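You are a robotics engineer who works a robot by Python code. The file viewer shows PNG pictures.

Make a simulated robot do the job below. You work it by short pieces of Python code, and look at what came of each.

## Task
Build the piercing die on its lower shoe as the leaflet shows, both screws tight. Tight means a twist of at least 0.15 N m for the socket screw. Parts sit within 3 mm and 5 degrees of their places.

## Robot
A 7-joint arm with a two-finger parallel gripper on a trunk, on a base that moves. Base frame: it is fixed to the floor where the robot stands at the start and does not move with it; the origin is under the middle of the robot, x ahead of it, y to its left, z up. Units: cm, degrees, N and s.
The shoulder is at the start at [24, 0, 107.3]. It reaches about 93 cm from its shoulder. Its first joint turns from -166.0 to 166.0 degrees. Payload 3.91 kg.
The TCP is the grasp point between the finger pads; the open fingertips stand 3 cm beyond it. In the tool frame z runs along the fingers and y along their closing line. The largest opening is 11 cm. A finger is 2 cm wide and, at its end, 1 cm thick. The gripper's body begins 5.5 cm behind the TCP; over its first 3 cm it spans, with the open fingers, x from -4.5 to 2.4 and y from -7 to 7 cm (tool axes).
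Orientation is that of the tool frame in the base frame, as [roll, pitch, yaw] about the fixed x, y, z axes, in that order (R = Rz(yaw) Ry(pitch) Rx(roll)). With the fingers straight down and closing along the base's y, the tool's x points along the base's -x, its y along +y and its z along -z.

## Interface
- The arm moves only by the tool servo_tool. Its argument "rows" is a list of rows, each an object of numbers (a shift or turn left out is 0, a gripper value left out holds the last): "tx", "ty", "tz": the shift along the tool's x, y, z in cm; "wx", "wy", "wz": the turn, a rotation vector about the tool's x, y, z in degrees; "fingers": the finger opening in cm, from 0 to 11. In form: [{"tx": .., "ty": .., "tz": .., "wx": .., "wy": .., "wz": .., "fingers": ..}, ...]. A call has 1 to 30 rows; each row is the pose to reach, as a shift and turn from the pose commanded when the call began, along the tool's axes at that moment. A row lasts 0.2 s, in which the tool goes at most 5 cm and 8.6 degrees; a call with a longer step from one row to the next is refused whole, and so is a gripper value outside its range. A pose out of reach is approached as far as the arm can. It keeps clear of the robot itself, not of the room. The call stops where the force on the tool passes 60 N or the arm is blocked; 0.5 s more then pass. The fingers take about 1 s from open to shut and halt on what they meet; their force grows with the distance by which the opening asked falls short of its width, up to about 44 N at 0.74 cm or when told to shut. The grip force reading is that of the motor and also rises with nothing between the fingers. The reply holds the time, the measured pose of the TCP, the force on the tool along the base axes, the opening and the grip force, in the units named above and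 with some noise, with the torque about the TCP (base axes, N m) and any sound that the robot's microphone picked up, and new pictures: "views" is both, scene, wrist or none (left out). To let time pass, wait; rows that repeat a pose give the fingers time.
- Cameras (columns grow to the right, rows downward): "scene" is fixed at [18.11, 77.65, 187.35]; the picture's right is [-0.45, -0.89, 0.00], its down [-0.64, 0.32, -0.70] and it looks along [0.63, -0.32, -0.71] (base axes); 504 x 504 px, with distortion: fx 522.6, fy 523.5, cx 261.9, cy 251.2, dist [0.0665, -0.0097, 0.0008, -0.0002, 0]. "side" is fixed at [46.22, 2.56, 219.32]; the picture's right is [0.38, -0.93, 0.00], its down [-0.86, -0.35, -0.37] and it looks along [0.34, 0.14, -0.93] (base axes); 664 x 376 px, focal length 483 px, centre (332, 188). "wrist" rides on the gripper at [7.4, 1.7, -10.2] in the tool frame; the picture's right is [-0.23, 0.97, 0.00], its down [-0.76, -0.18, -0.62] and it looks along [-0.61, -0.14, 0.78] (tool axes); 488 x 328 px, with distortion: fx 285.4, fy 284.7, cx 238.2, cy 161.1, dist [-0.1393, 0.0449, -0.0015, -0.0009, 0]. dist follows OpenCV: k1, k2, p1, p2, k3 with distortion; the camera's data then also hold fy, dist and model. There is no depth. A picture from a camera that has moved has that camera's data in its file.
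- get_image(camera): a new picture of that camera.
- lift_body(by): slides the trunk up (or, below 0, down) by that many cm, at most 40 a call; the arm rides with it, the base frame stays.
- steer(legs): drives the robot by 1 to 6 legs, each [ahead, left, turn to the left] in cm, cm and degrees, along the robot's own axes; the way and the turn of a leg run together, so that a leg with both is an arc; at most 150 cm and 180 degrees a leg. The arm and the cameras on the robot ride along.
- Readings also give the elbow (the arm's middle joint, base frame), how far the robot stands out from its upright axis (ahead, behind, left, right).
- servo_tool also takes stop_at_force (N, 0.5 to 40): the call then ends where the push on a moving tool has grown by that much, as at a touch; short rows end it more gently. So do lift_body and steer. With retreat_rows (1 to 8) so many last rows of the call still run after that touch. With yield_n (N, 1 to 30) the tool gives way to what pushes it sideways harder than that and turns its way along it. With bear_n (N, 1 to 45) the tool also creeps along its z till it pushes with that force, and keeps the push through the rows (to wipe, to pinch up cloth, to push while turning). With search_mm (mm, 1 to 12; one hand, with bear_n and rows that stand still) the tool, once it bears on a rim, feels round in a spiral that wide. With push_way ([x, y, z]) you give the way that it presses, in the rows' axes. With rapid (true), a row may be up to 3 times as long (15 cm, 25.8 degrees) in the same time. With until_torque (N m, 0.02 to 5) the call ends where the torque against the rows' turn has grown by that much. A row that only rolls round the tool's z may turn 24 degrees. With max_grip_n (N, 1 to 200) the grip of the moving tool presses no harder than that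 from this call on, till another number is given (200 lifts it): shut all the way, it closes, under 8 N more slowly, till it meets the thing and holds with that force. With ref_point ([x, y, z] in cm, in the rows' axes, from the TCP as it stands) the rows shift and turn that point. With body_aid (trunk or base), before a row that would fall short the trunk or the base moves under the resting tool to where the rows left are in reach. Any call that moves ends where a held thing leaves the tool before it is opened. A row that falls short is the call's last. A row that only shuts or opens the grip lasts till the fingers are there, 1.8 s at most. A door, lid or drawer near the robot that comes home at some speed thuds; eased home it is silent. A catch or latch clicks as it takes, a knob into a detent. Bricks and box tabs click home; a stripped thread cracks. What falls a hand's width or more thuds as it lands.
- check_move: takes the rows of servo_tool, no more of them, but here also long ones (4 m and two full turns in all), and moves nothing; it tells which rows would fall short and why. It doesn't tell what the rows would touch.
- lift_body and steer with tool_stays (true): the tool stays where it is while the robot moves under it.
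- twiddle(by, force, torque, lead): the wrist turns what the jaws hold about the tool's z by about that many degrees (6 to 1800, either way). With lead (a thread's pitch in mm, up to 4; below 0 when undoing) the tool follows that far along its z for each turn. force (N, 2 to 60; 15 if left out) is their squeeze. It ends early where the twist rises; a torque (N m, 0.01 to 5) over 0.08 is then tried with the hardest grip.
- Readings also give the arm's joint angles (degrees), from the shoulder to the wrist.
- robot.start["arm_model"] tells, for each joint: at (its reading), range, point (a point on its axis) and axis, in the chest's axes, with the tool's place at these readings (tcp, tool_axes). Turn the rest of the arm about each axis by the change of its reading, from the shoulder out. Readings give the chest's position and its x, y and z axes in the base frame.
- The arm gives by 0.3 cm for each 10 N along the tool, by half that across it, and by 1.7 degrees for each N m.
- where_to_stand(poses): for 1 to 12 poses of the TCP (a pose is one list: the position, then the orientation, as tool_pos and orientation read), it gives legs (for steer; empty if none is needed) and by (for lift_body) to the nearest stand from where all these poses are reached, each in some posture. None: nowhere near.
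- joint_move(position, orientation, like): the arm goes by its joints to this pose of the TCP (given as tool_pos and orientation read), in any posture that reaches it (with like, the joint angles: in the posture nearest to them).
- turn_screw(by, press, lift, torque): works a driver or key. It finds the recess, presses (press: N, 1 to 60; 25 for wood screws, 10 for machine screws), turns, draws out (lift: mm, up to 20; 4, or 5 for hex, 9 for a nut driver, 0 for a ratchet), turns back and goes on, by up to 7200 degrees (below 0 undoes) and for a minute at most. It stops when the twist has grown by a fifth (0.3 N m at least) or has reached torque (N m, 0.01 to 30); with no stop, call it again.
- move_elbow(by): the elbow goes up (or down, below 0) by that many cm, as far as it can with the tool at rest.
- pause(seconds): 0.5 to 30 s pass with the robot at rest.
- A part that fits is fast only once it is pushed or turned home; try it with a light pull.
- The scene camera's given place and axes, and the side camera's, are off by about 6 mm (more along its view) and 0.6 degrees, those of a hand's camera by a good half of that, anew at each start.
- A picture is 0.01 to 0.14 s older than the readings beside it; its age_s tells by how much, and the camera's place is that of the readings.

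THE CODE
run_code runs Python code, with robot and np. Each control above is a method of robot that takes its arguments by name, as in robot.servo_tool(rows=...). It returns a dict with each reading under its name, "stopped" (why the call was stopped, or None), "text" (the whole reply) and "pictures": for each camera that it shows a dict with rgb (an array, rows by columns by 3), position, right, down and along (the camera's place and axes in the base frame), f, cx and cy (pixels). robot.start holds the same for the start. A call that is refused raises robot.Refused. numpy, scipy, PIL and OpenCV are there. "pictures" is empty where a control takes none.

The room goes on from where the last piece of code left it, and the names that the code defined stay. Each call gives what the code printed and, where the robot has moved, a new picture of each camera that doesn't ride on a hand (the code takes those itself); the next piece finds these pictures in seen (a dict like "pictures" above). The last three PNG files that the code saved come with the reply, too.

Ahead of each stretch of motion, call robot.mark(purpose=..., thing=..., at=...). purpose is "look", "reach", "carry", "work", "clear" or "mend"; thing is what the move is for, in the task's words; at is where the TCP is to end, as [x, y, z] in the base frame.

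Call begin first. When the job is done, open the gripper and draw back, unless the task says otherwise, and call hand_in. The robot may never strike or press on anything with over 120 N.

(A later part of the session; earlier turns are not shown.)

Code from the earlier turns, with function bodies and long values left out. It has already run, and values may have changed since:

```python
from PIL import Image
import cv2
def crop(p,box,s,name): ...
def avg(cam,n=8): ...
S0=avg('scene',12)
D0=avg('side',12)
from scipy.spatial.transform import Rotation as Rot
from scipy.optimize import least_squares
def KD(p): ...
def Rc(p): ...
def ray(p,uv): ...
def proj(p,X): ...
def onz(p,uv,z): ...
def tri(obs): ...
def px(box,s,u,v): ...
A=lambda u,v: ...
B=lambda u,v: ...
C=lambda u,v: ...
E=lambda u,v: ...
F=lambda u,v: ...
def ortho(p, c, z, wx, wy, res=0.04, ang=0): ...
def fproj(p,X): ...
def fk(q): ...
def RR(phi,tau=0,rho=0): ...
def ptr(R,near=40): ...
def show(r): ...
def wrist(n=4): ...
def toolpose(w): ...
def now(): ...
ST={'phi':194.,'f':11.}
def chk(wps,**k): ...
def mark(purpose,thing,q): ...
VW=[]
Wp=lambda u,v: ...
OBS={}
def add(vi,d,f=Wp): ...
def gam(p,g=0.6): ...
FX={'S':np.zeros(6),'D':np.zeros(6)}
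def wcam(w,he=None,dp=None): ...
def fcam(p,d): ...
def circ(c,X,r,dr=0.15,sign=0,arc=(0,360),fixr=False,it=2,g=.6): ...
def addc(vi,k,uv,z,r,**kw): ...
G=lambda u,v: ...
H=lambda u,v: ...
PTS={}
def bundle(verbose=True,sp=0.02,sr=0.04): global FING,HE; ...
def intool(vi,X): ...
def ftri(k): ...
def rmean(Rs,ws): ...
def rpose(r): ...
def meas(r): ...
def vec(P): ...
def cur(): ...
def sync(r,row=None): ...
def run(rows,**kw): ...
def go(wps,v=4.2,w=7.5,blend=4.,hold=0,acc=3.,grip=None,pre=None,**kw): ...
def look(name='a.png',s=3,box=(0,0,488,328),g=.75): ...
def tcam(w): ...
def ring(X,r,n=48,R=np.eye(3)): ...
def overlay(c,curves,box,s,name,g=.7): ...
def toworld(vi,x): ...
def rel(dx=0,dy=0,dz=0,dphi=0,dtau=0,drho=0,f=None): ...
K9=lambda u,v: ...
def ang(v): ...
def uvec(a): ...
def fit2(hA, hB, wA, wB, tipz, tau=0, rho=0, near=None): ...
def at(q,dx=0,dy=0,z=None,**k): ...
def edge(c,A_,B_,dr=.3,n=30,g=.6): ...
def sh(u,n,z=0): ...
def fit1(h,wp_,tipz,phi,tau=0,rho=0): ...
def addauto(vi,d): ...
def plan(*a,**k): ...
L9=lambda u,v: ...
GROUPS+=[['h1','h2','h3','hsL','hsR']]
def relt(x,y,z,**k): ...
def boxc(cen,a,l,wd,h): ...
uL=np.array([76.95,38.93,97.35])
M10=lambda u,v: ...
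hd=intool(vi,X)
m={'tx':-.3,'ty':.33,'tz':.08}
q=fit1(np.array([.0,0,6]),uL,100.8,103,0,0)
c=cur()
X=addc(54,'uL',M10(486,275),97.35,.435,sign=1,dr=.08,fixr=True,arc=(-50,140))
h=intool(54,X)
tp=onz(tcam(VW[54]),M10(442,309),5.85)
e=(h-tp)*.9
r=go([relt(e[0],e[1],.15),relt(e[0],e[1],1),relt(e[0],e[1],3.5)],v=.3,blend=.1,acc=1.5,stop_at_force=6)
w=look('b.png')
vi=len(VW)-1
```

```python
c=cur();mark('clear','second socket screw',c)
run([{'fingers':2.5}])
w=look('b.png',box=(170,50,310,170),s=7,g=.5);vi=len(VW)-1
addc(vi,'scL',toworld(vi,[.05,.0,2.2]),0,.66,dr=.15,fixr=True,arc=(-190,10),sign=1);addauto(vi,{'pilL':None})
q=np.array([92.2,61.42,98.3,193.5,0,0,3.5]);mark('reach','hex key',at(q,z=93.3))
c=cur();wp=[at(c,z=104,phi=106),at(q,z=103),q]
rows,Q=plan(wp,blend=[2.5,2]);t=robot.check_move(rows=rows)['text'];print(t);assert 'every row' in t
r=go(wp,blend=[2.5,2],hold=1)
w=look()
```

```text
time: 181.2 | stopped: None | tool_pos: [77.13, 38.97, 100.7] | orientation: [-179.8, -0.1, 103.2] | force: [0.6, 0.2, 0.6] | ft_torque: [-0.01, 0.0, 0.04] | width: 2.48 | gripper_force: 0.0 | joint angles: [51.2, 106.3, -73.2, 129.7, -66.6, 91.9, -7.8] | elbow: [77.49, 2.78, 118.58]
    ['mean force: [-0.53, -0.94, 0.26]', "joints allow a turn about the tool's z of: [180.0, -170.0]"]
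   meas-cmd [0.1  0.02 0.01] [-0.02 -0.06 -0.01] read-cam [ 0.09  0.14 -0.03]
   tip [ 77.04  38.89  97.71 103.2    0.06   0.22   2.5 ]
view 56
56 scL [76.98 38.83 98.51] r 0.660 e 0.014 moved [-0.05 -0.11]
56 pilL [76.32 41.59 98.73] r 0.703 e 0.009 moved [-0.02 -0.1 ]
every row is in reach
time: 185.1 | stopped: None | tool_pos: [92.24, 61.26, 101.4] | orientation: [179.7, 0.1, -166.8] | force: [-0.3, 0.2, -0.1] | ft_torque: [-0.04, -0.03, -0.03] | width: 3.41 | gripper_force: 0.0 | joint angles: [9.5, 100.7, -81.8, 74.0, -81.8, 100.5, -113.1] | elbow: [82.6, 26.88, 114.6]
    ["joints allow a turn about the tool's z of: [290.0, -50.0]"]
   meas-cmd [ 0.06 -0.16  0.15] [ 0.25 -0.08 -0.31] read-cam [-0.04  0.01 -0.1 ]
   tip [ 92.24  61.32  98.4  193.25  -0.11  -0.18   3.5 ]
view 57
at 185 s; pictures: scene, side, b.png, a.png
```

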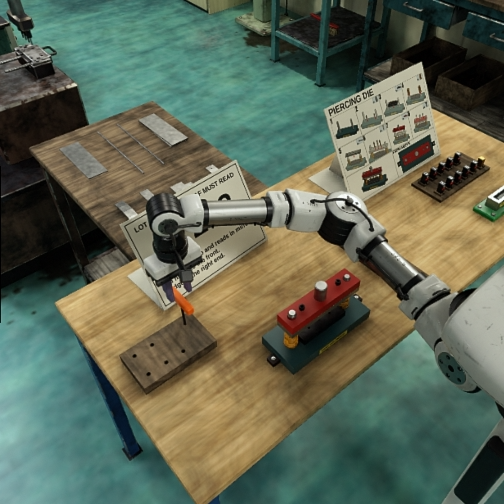

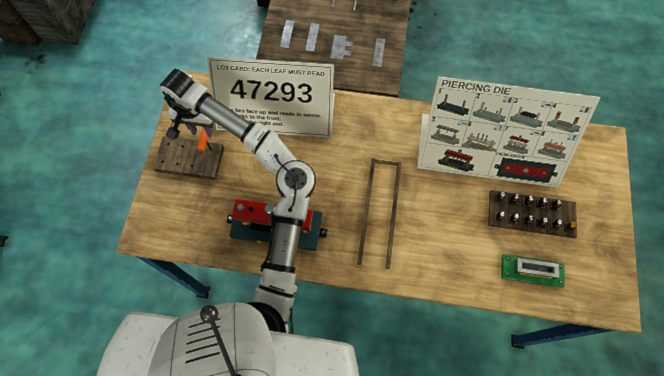

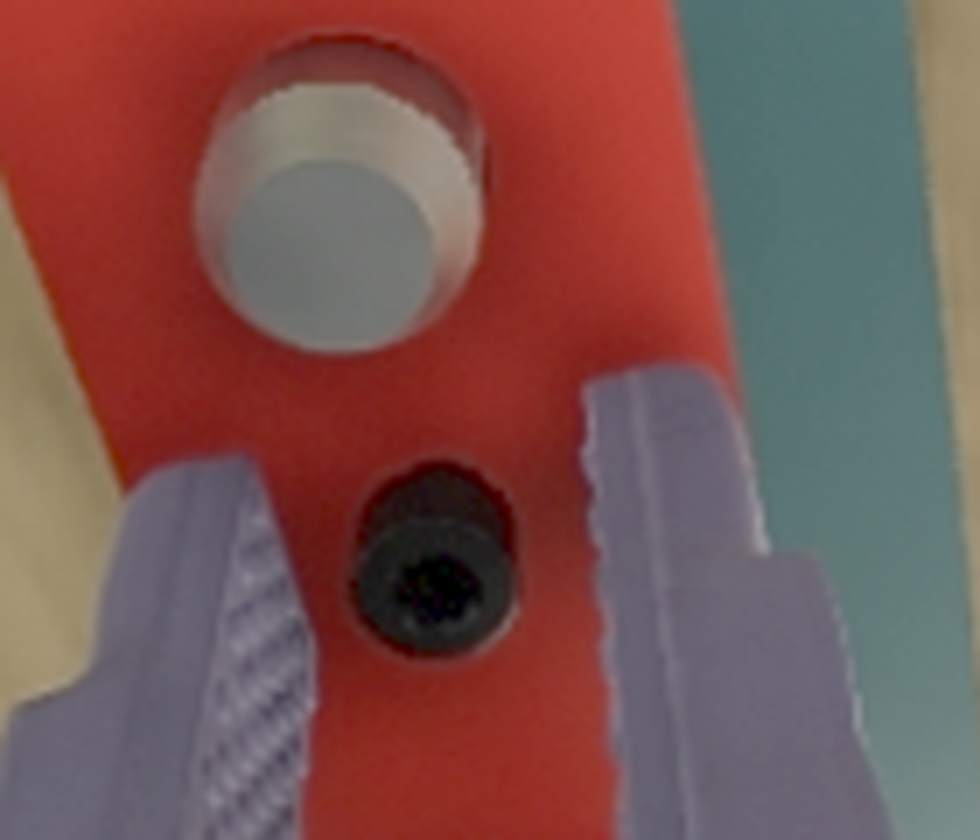

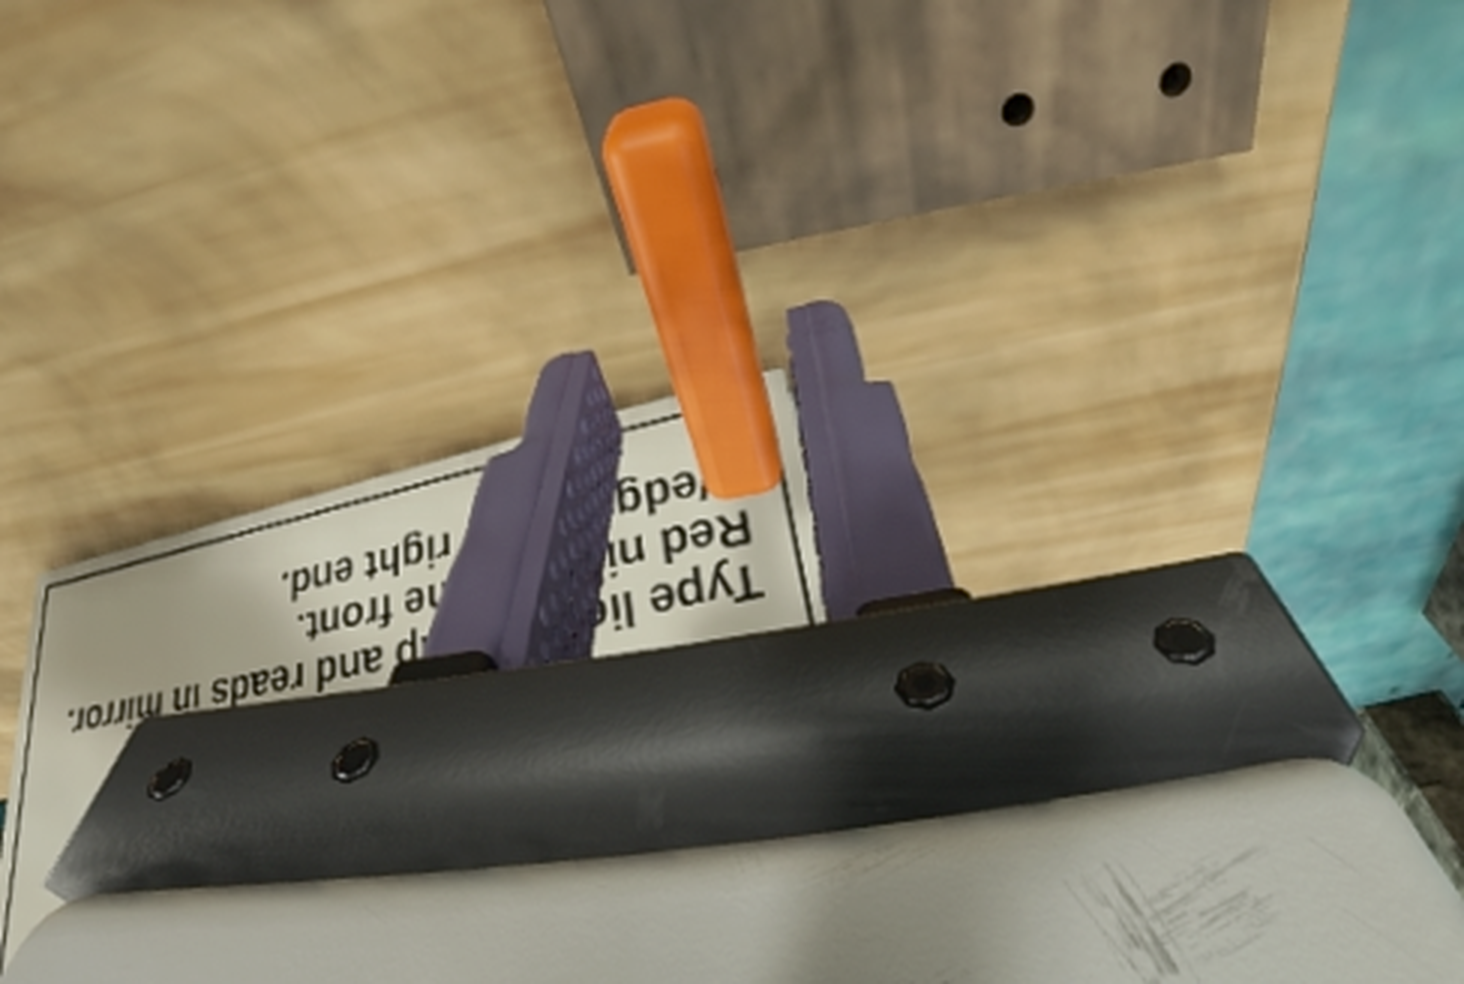

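```python
addc(57,'s2h',Wp(1017,109),87.4,.47,sign=1,dr=.12);addc(57,'s1h',Wp(1175,79),87.4,.47,sign=1,dr=.12);add(57,{'rack1':(1252,150),'rack2':(631,274)})
addc(52,'s1h',Wp(662,130),87.4,.47,sign=1,dr=.1);addc(52,'p1h',Wp(334,217),87.4,.47,sign=1,dr=.1);addc(52,'p2h',Wp(436,421),87.4,.47,sign=1,dr=.1);add(52,{'rack4':(143,120)})
addc(38,'p2h',Wp(650,84),87.4,.47,sign=1,dr=.1);add(38,{'rack2':(1102,493),'rack3':(688,566)})
OBS['p1h']=[o for o in OBS['p1h'] if o[0]!=29];OBS['p2h']=[o for o in OBS['p2h'] if o[0]!=29]
GROUPS+=[['rack1','rack2','rack3','s1h','p1h','p2h']]
bundle(['rack1','rack2','s1h','p1h','p2h','pilL','pilR','uL'],sp=.07,sr=.08)
def orange(c,box):
    a=cv2.resize(c['rgb'].astype(np.float32),None,fx=4,fy=4,interpolation=cv2.INTER_CUBIC);m=((a[...,0]-a[...,1])/(a[...,0]+a[...,1]+1))
    mm=np.zeros(m.shape,np.uint8);b=[4*x for x in box];mm[b[1]:b[3],b[0]:b[2]]=m[b[1]:b[3],b[0]:b[2]]>.21
    ct=max(cv2.findContours(mm,cv2.RETR_EXTERNAL,cv2.CHAIN_APPROX_NONE)[0],key=len)[:,0,:];ct=ct[::max(1,len(ct)//80)];return (ct+.5)/4-.5
cams=[(wcam(VW[57]),(190,20,275,175),1.),(fcam(S0,FX['S']),(160,280,200,320),.4),(fcam(D0,FX['D']),(190,118,216,156),.4)]
RY=[(np.array([ray(c,u)[1] for u in orange(c,b)]),c['position'],wt) for c,b,wt in cams]
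def hres(a):
    out=[];Rz=Rot.from_euler('z',a[3],degrees=True).as_matrix()
    for i,(V,o,wt) in enumerate(RY):
        t0=(a[:3]-o)@V.T;ts=t0[:,None]+np.linspace(-5,5,201)[None];Pn=(o+V[:,None,:]*ts[...,None]-a[:3])@Rz
        qq=np.abs(Pn)-(a[4:7]/2-a[7]);d=np.linalg.norm(np.maximum(qq,0),axis=2)+np.minimum(qq.max(2),0)-a[7]
        out.append((d.min(1)-(a[7+i] if i else 0))*wt)
    return np.concatenate(out)
f=least_squares(hres,[92.2,61.4,96.3,13.5,8.2,1.7,1.7,.4,0,0],loss='soft_l1',f_scale=.03);print(f.x,np.std(f.fun));KH=f.x
print(intool(57,KH[:3]))
c=wcam(VW[38]);overlay(c,[ring([KH[0],KH[1],z],.33) for z in (87.4,90,92.5)],(315,120,385,200),10,'a.png',g=.5)
```

```text
57 s2h [90.12 70.13 87.4 ] r 0.451 e 0.006 moved [0.02 0.01]
57 s1h [89.08 74.53 87.4 ] r 0.452 e 0.006 moved [0.02 0.01]
52 s1h [89.18 74.45 87.4 ] r 0.466 e 0.005 moved [-0.01 -0.03]
52 p1h [83.27 73.05 87.4 ] r 0.466 e 0.005 moved [-0.01 -0.01]
52 p2h [84.31 68.62 87.4 ] r 0.455 e 0.005 moved [-0.   -0.01]
38 p2h [84.31 68.72 87.4 ] r 0.464 e 0.004 moved [-0.01 -0.01]
HE [ 0.67  0.38 -0.51  0.03 -0.11 -0.16] sd [0.03 0.02 0.08 0.06 0.09 0.06] fing [0.97 3.02 0.08]
{'S': array([-0.66,  0.14,  0.87,  0.45,  0.23,  0.29]), 'D': array([-0.21,  0.  ,  0.19,  0.15,  0.04, -0.02])}
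{'prior': 0.49, 'fing': 0.44, 0: 1.1, 1: 0.35, 2: 0.29, 4: 0.25, 6: 0.08, 7: 0.56, 9: 0.09, 11: 0.28, 14: 0.2, 15: 0.05, 17: 0.42, 20: 0.09, 22: 0.44, 24: 0.11, 28: 0.34, 29: 0.25, 30: 0.41, 31: 0.31, 32: 0.06, 34: 0.13, 35: 0.1, 37: 0.18, 38: 0.16, 39: 0.22, 42: 0.1, 46: 0.07, 47: 0.28, 49: 0.23, 51: 0.18, 52: 0.16, 54: 0.31, 56: 0.09, 57: 0.16, 'S': 0.52, 'D': 0.68, 'g': 0.18}
pilL [76.33 41.68 98.73] [0.02 0.03 0.08] 6
pilR [80.24 25.15 98.04] [0.03 0.04 0.09] 3
p1h [83.21 73.09 87.42] [0.03 0.03 0.09] 3
p2h [84.25 68.68 87.43] [0.03 0.04 0.1 ] 2
rack1 [90.95 77.49 87.42] [0.05 0.04 0.09] 3
uL [77.03 39.01 97.52] [0.03 0.14 0.32] 2
s1h [89.11 74.49 87.42] [0.04 0.03 0.09] 2
rack2 [95.35 59.01 87.43] [0.06 0.07 0.1 ] 2
dp rms [0.04 0.03 0.04 0.01 0.01 0.02]
[92.09 61.33 96.32 13.05  8.18  1.69  1.82 -1.31 -0.01  0.09] 0.0777047786088985
[0.18 0.07 5.08]
at 185 s; pictures: a.png
```

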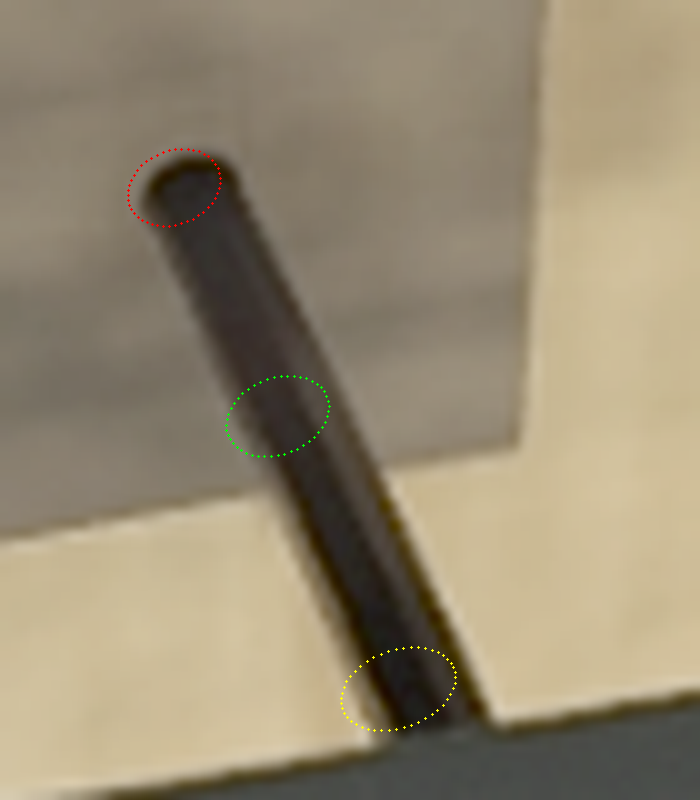

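```python
for r0 in (.25,.35,.45):
    f=least_squares(lambda a:hres(np.r_[a[:7],r0,a[7:]]),[92.2,61.35,96.3,13.3,8.2,1.7,1.7,0,0],loss='soft_l1',f_scale=.03,x_scale=[1,1,1,10,1,1,1,1,1]);print(r0,f.x,np.std(f.fun),np.median(np.abs(f.fun)),intool(57,f.x[:3]))
KHOLE,rr,e=circ(wcam(VW[38]),[92.24,61.27,87.43],.35,dr=.08,sign=1,arc=(30,200));print(KHOLE,rr,e,intool(57,KHOLE))
print(circ(wcam(VW[34]),[92.24,61.27,87.43],.35,dr=.1,sign=1,arc=(30,200),fixr=True))
c=wcam(VW[57]);im=cv2.resize(c['rgb'],None,fx=4,fy=4,interpolation=cv2.INTER_CUBIC)
for u in orange(c,cams[0][1]): cv2.circle(im,(int(u[0]*4+1.5),int(u[1]*4+1.5)),1,(0,0,255),-1)
Image.fromarray(im[80:720,720:1150]).save('a.png')
```

```text
0.25 [92.06 61.33 96.32 13.21  8.13  1.69  2.33 -0.03  0.1 ] 0.09794797147098254 0.03446472490837079 [0.21 0.07 5.08]
0.35 [92.07 61.32 96.33 13.23  8.2   1.71  2.32 -0.01  0.12] 0.09873865427902902 0.034993155442519214 [0.21 0.07 5.07]
0.45 [92.07 61.32 96.34 13.26  8.25  1.73  2.37 -0.    0.13] 0.09933877483880459 0.03498966548847415 [0.2  0.07 5.06]
[92.22 61.27 87.43] 0.35571722073391465 0.0037490316791749523 [ 0.09 -0.05 13.97]
(array([92.21, 61.28, 87.43]), 0.35, np.float64(0.005574119302139607))
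at 185 s; pictures: a.png
```

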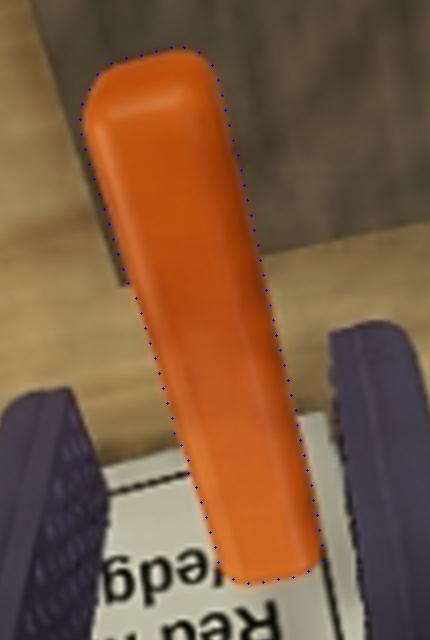

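```python
q=relt(.07,.01,5.75,dtau=.05,drho=.1);mark('reach','hex key',q)
r=go([q],v=2,acc=2,hold=1,grip=0)
w=look('b.png');vi=len(VW)-1;c=wcam(w)
KPICK=vec(ST['act'])
overlay(c,[ring(toworld(vi,[0,0,z]),.33) for z in (4,6,8.2)]+[ring(KHOLE,.355)],(195,55,285,145),11,'a.png',g=.6)
```

```text
time: 187.2 | stopped: None | tool_pos: [92.31, 61.39, 95.57] | orientation: [179.7, 0.1, -166.8] | force: [-0.4, -0.2, 0.5] | ft_torque: [-0.01, 0.0, 0.02] | width: 1.67 | gripper_force: 44.4 | joint angles: [10.7, 96.4, -85.0, 77.3, -84.8, 96.1, -111.9] | elbow: [83.28, 26.53, 111.77]
    ['mean force: [0.03, -0.2, -0.26]', "joints allow a turn about the tool's z of: [290.0, -60.0]"]
   meas-cmd [ 0.21 -0.12  0.03] [ 0.28 -0.1  -0.23] read-cam [-0.08  0.26 -0.09]
   tip [ 92.28  61.31  92.61 193.26  -0.11  -0.15   0.  ]
view 58
at 187 s; pictures: scene, side, b.png, a.png
```

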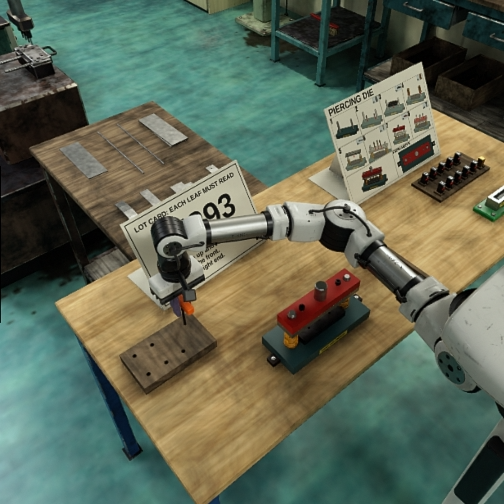

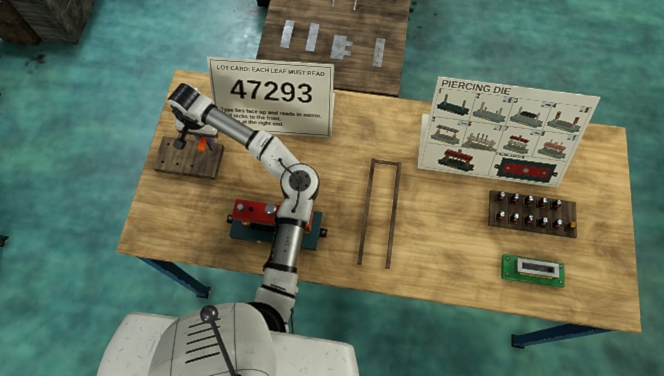

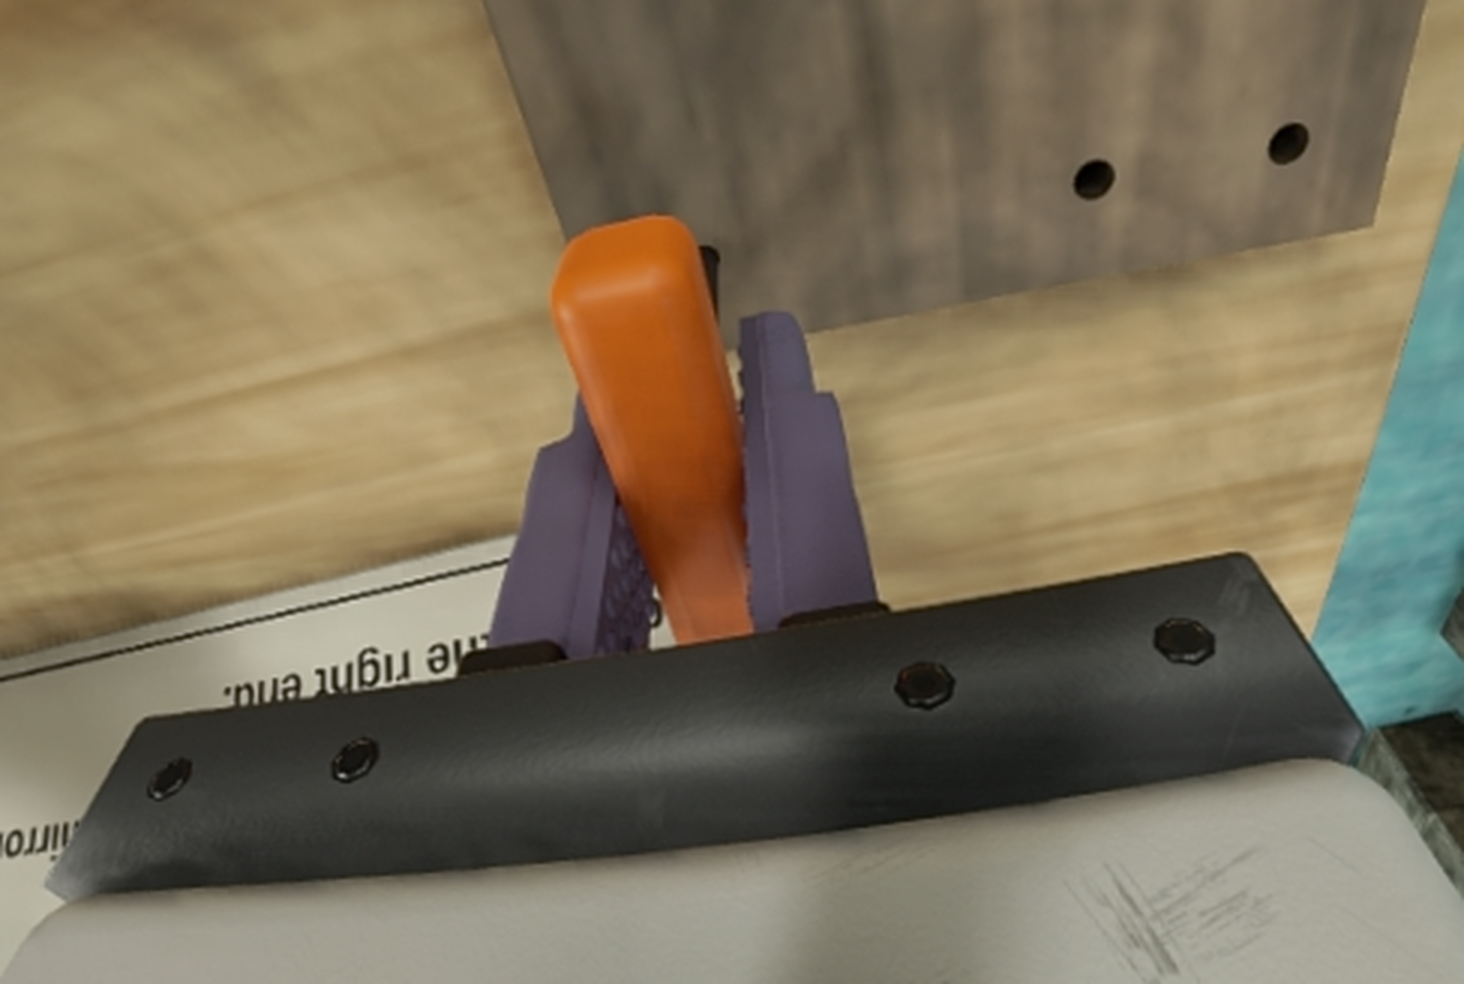

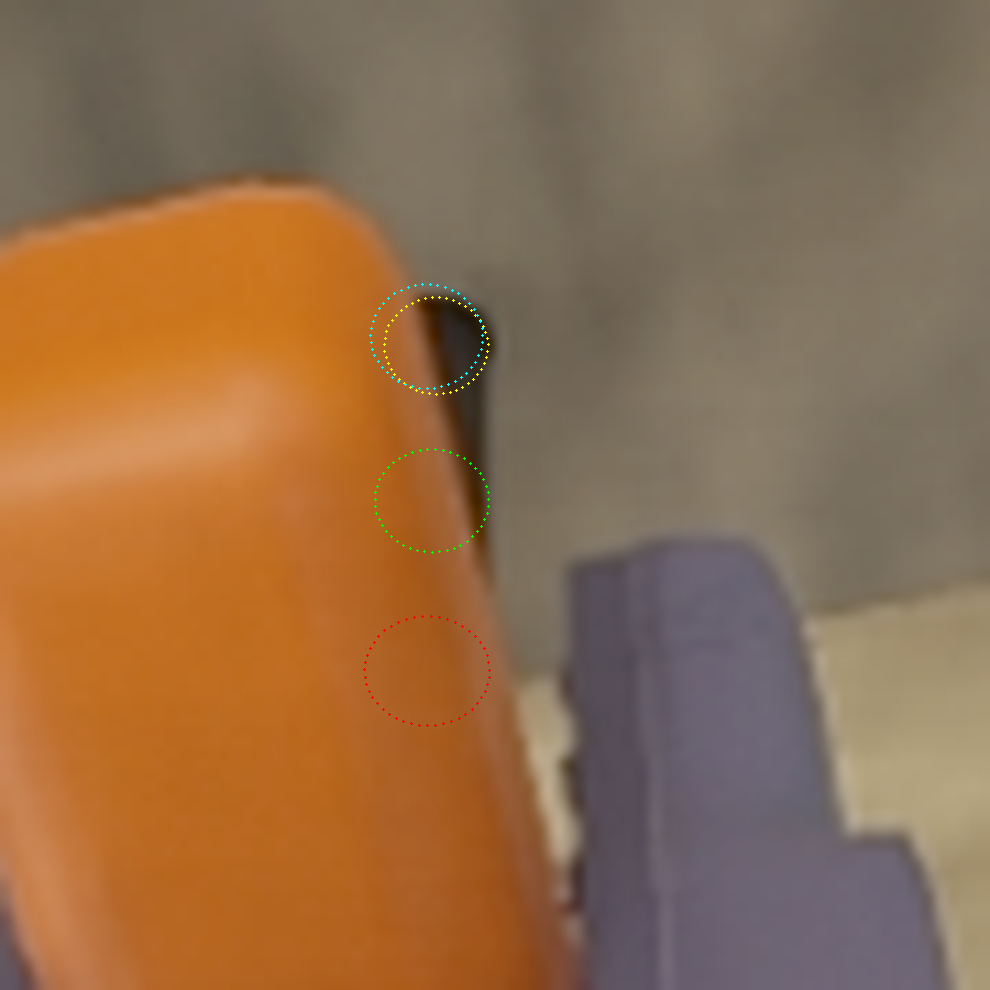

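```python
scL=np.array([76.99,38.91,98.5]);scR=np.array([79.55,27.99,98.45])
q=np.array([scL[0],scL[1],106.8,140,0,0,0]);c=cur();mark('carry','hex key',q)
wp=[at(c,z=102),at(q,z=110),q]
rows,Q=plan(wp,blend=[4,1.6]);t=robot.check_move(rows=rows)['text'];print(t);assert 'every row' in t
r=go(wp,blend=[4,1.6],hold=1)
w=look('b.png');vi=len(VW)-1;c=wcam(w)
overlay(c,[ring(toworld(vi,[0,0,10.4]),.33),ring(scL,.65),ring(PTS['pilL'],.69)],(195,35,285,115),11,'a.png',g=.5)
Sc=fcam(avg('scene'),FX['S']);overlay(Sc,[ring(toworld(vi,[0,0,10.4]),.33),ring(scL,.65),ring(PTS['pilL'],.69)],(280,280,330,325),18,'c.png')
```

```text
every row is in reach
time: 190.2 | stopped: None | tool_pos: [77.04, 38.96, 109.69] | orientation: [-179.9, 0.1, 140.1] | force: [-0.5, 0.2, -0.2] | ft_torque: [-0.01, -0.01, 0.0] | width: 1.67 | gripper_force: 43.6 | joint angles: [49.7, 109.4, -61.7, 122.1, -58.1, 101.7, -45.4] | elbow: [77.0, 3.68, 121.1]
    ["joints allow a turn about the tool's z of: [220.0, -130.0]"]
   meas-cmd [-0.06 -0.02 -0.15] [-0.15 -0.04  0.14] read-cam [0.21 0.14 0.08]
   tip [ 76.96  38.89 106.7  140.11  -0.1    0.07   0.  ]
view 59
at 190 s; pictures: scene, side, b.png, a.png, c.png
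```

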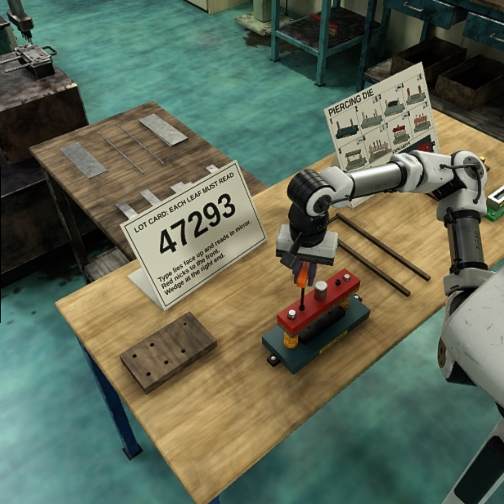

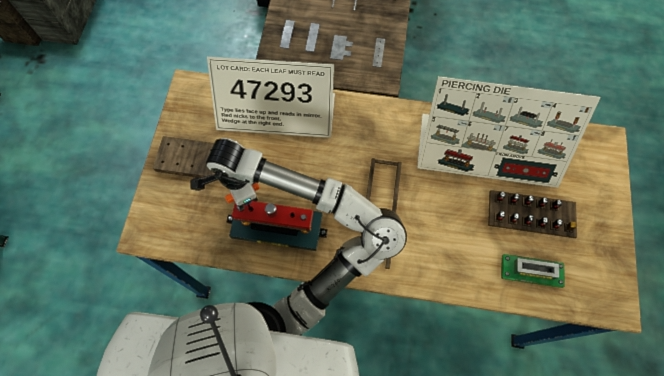

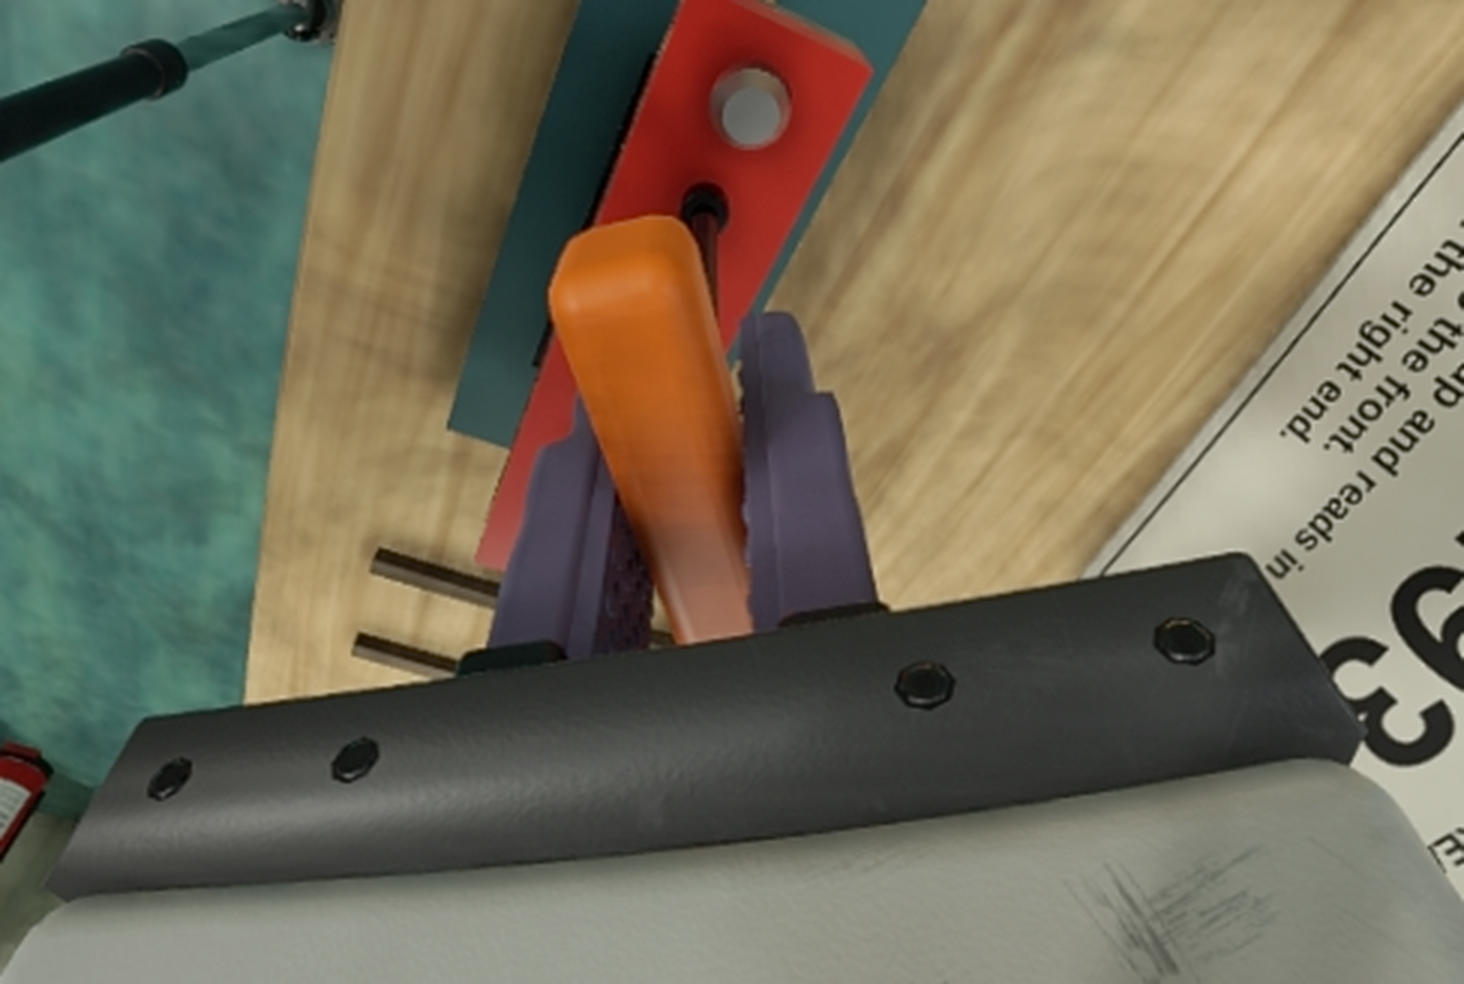

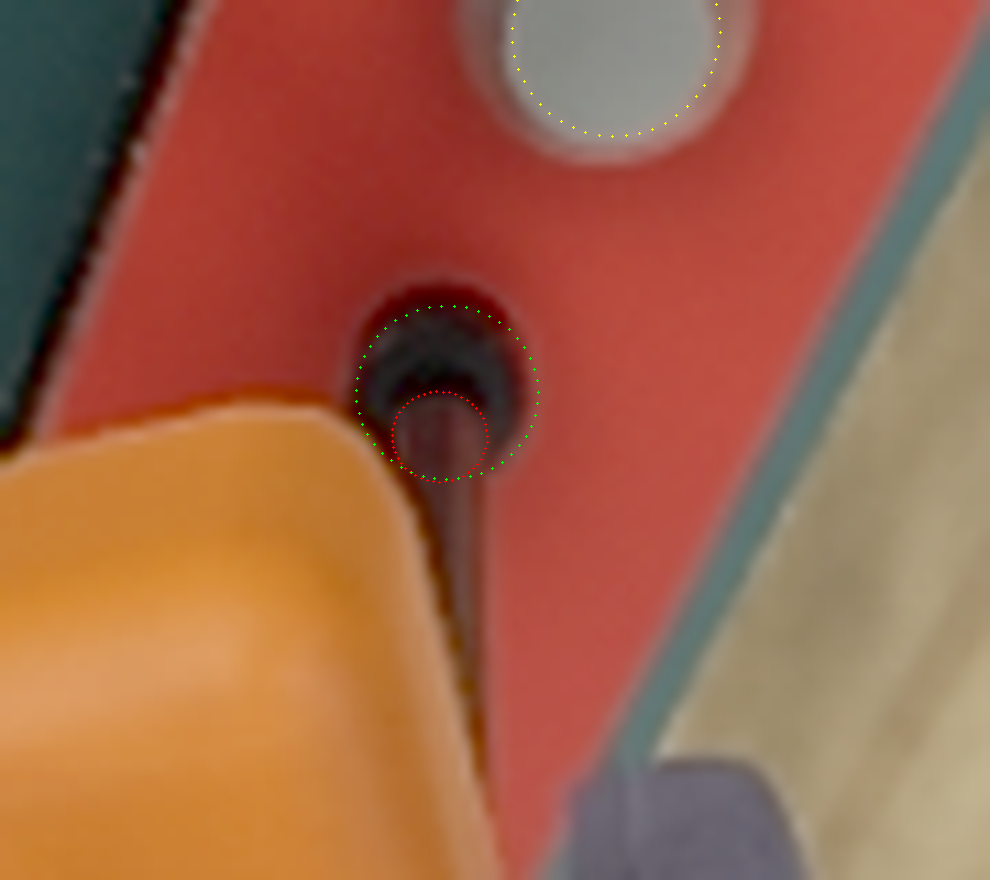

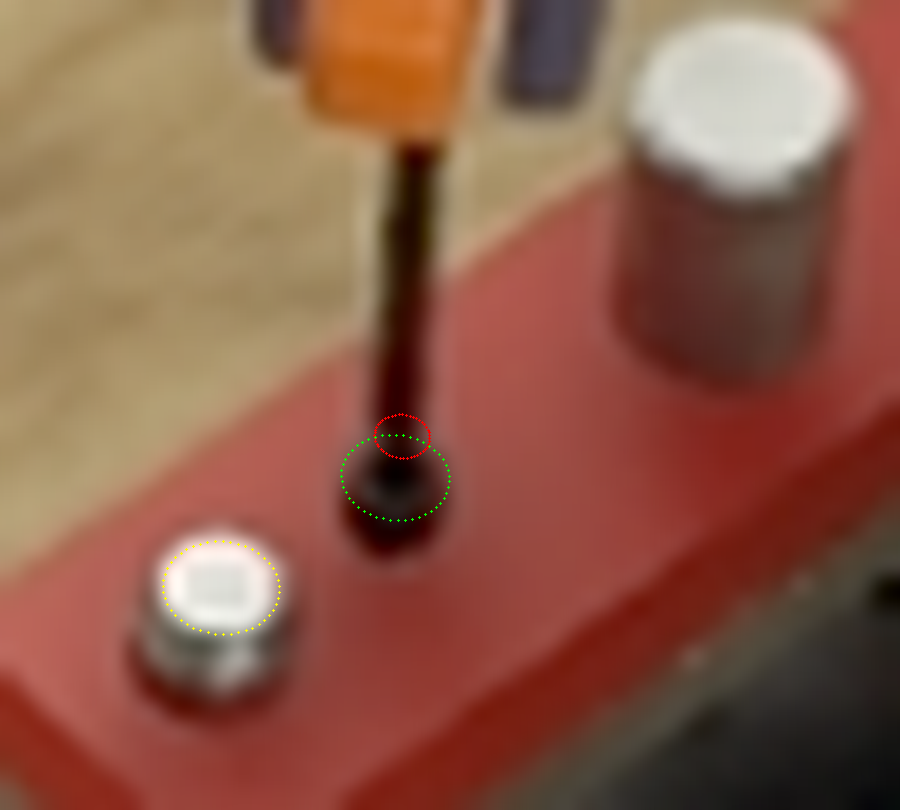

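```python
c=wcam(VW[59]);X=onz(c,px((195,35),11,440,402),98.5);print(X,intool(59,X))
mark('work','left socket screw',at(cur(),z=105.2))
r=robot.turn_screw(by=2160,press=10,lift=5,torque=0.35);print(r['text']);sync(r)
w=look('b.png');vi=len(VW)-1;print('key tip',toworld(vi,[0,0,10.4]))
crop(gam(w,.5),(195,35,285,115),11,'a.png')
crop(gam(avg('scene'),.7),(280,280,330,325),18,'c.png')
```

```text
[76.99 38.83 98.5 ] [-0.05 -0.02 11.2 ]
time: 257.6
tool_pos: [76.95, 38.97, 109.27]
orientation: [-179.7, 0.4, -50.1]
force: [0.6, 0.2, -0.9]
ft_torque: [0.01, 0.0, 0.0]
width: 1.66
gripper_force: 44.2
joint angles: [58.3, 124.4, -67.5, 122.7, -49.6, 87.2, 134.7]
elbow: [70.86, 3.17, 128.8]
trunk travel left (down, up): [-58.9, 9.3]
robot x, y, heading: [24.23, 14.89, 13.9]
stands out: [62.6, 34.0, 34.0, 34.0]
chest position: [38.23, 18.5, 107.47]
chest axes: [[0.9702, 0.2423, -0.0001], [-0.2423, 0.9702, 0.0], [0.0001, 0.0, 1.0]]
turned: 281.0
time: 257.6 | stopped: None | tool_pos: [76.95, 38.97, 109.27] | orientation: [-179.7, 0.4, -50.1] | force: [0.6, 0.2, -0.9] | ft_torque: [0.01, 0.0, 0.0] | width: 1.66 | gripper_force: 44.2 | joint angles: [58.3, 124.4, -67.5, 122.7, -49.6, 87.2, 134.7] | elbow: [70.86, 3.17, 128.8]
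    ['turned: 281.0']
   tip [ 77.    38.88 106.27 309.93  -0.44   0.32   0.  ]
view 60
key tip [76.99 38.95 98.87]
at 258 s; pictures: scene, side, b.png, a.png, c.png
```

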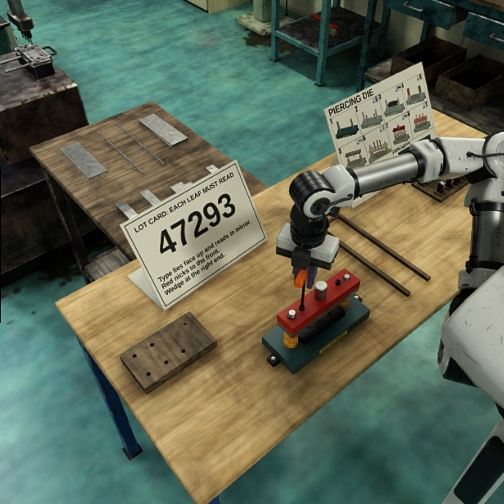

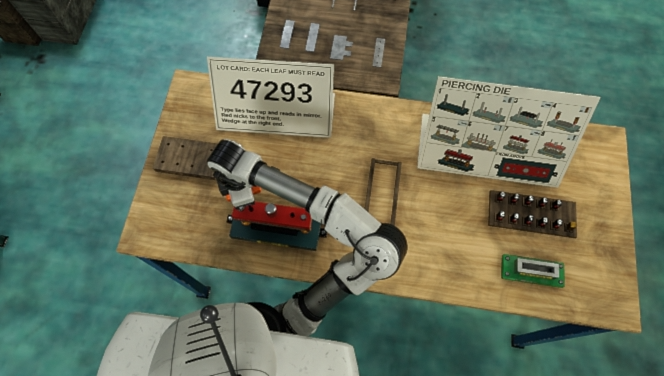

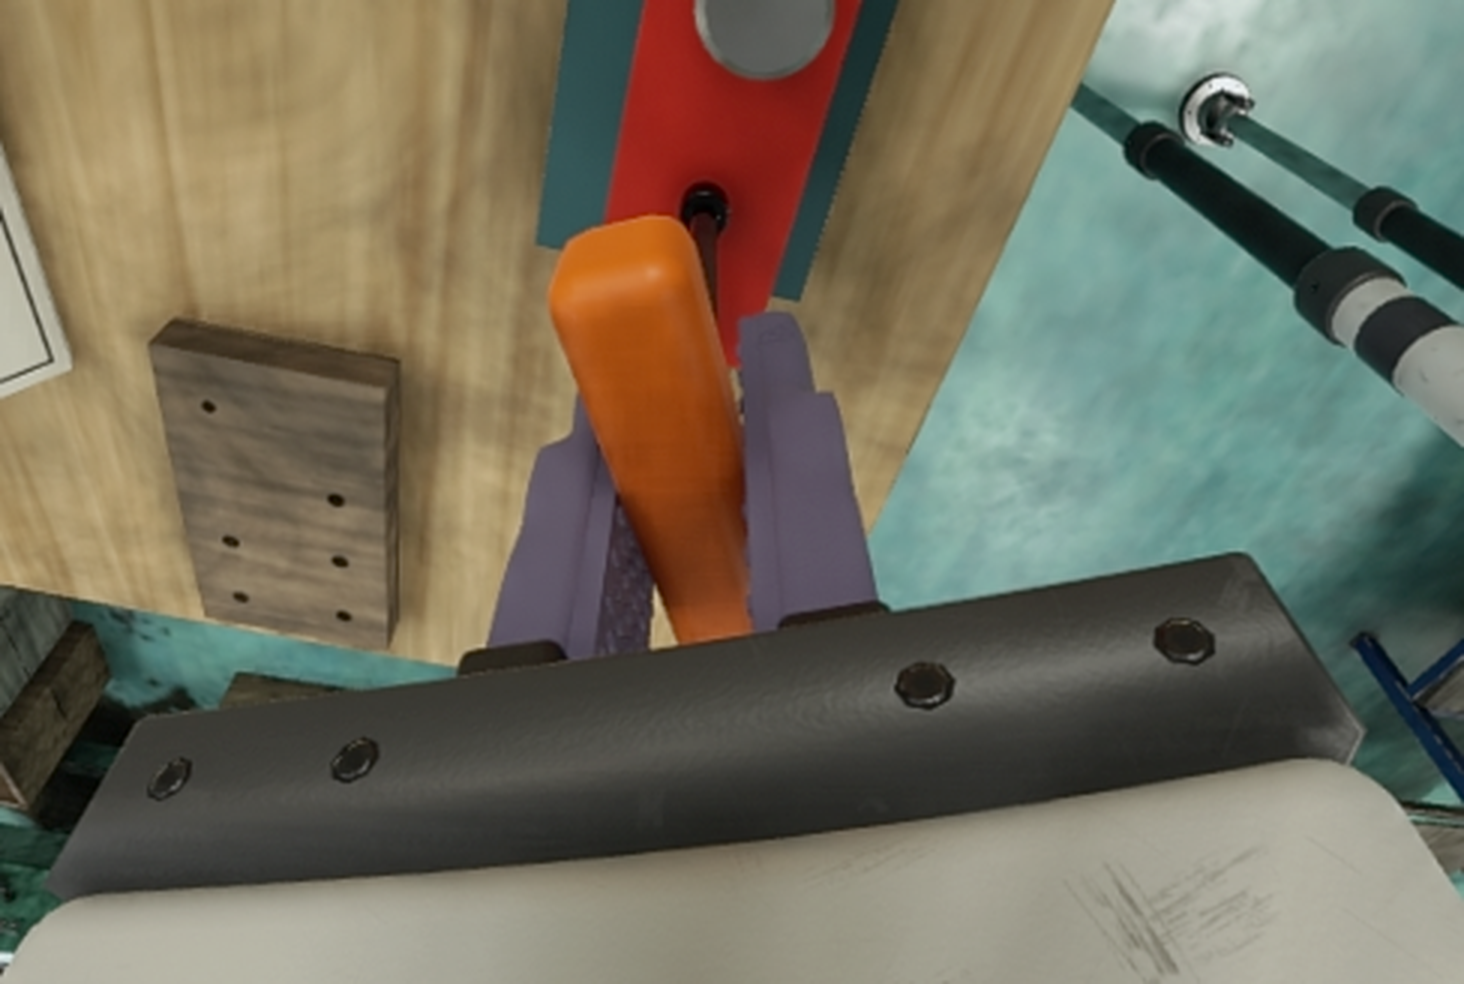

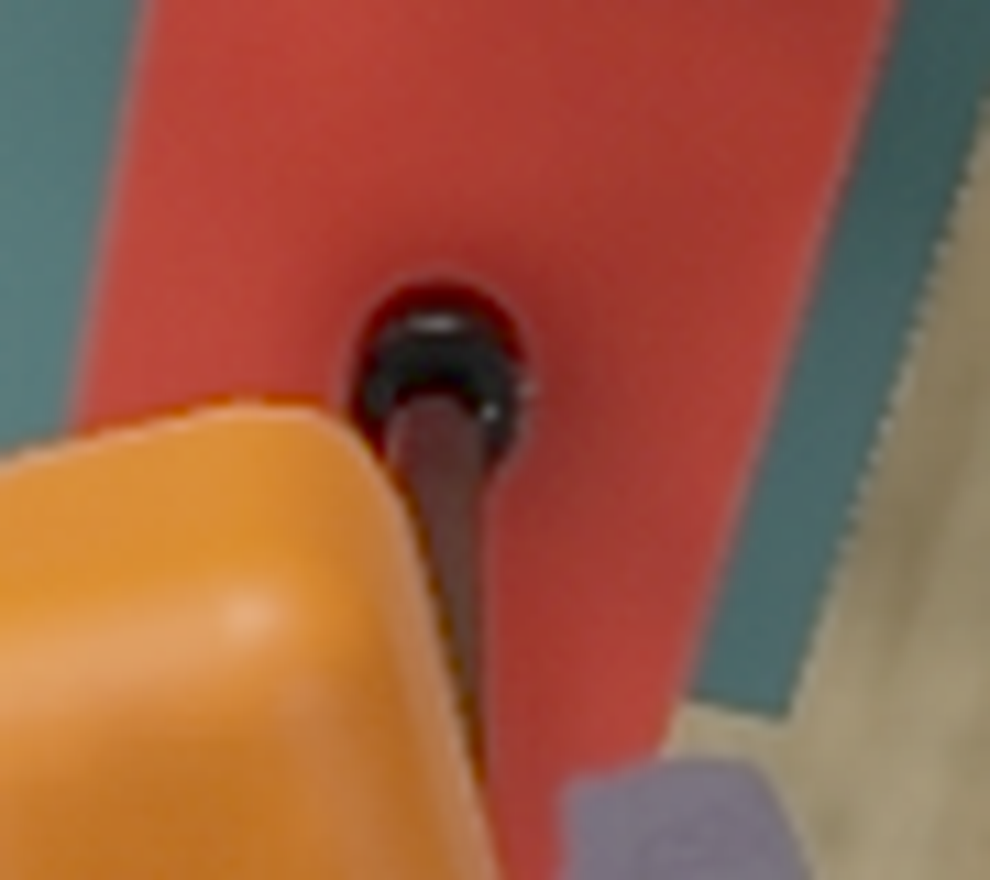

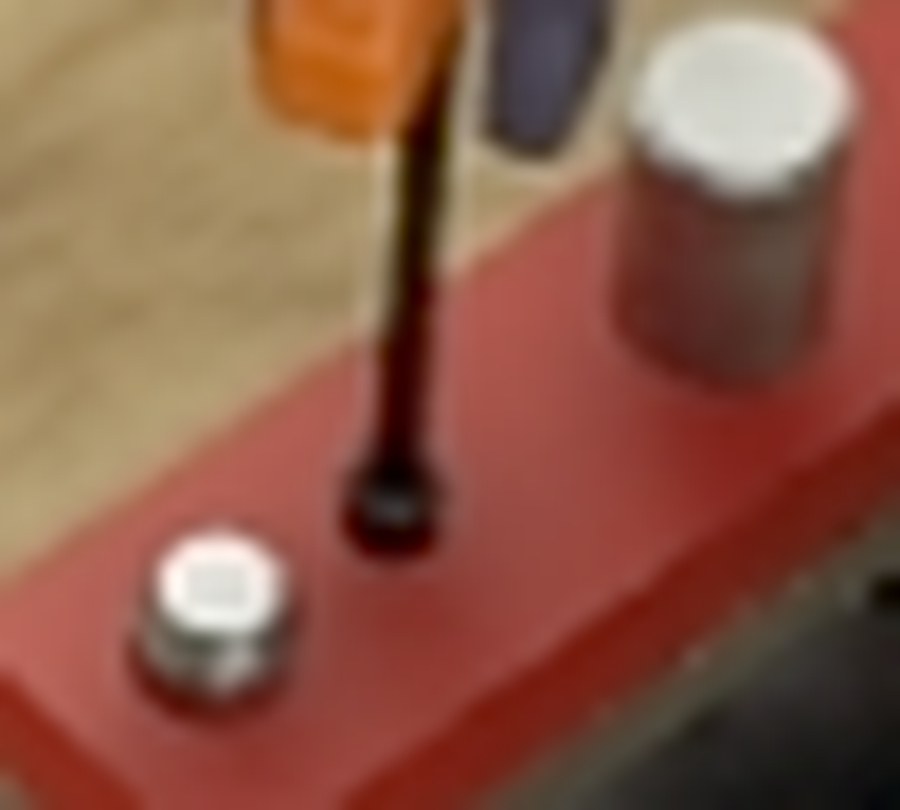

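```python
def fixphi(r): 
    ST['phi']=80-r['joint angles'][6];ST['phi']=ptr(rpose(r)[1],ST['phi'])[0]
def screw(thing,**k):
    mark('work',thing,at(cur(),z=105.2))
    r=robot.turn_screw(**k);fixphi(r);sync(r)
    w=look(None);vi=len(VW)-1;print('key tip',toworld(vi,[0,0,10.4]))
    crop(gam(w,.5),(185,15,295,115),9,'a.png')
    SS.append(avg('scene'));crop(gam(SS[-1],.7),(275,262,365,332),12,'c.png');return r
SS=[avg('scene')]
fixphi(r)
r=screw('left socket screw',by=1440,press=10,lift=5,torque=0.35)
```

```text
time: 309.2 | stopped: the twist has grown | tool_pos: [76.9, 38.96, 107.93] | orientation: [-179.9, 0.7, -162.5] | force: [1.2, -0.1, -1.1] | ft_torque: [-0.07, -0.03, 0.0] | width: 1.67 | gripper_force: 44.5 | joint angles: [49.8, 108.0, -63.1, 124.3, -60.3, 100.4, -102.0] | elbow: [77.11, 3.64, 120.18]
    ['turned: 976.0', 'stopped: the twist has grown']
   tip [ 76.96  38.91 104.89 197.54  -0.76   0.14   0.  ]
view 61
key tip [77.05 38.92 97.49]
at 309 s; pictures: scene, side, a.png, c.png
```

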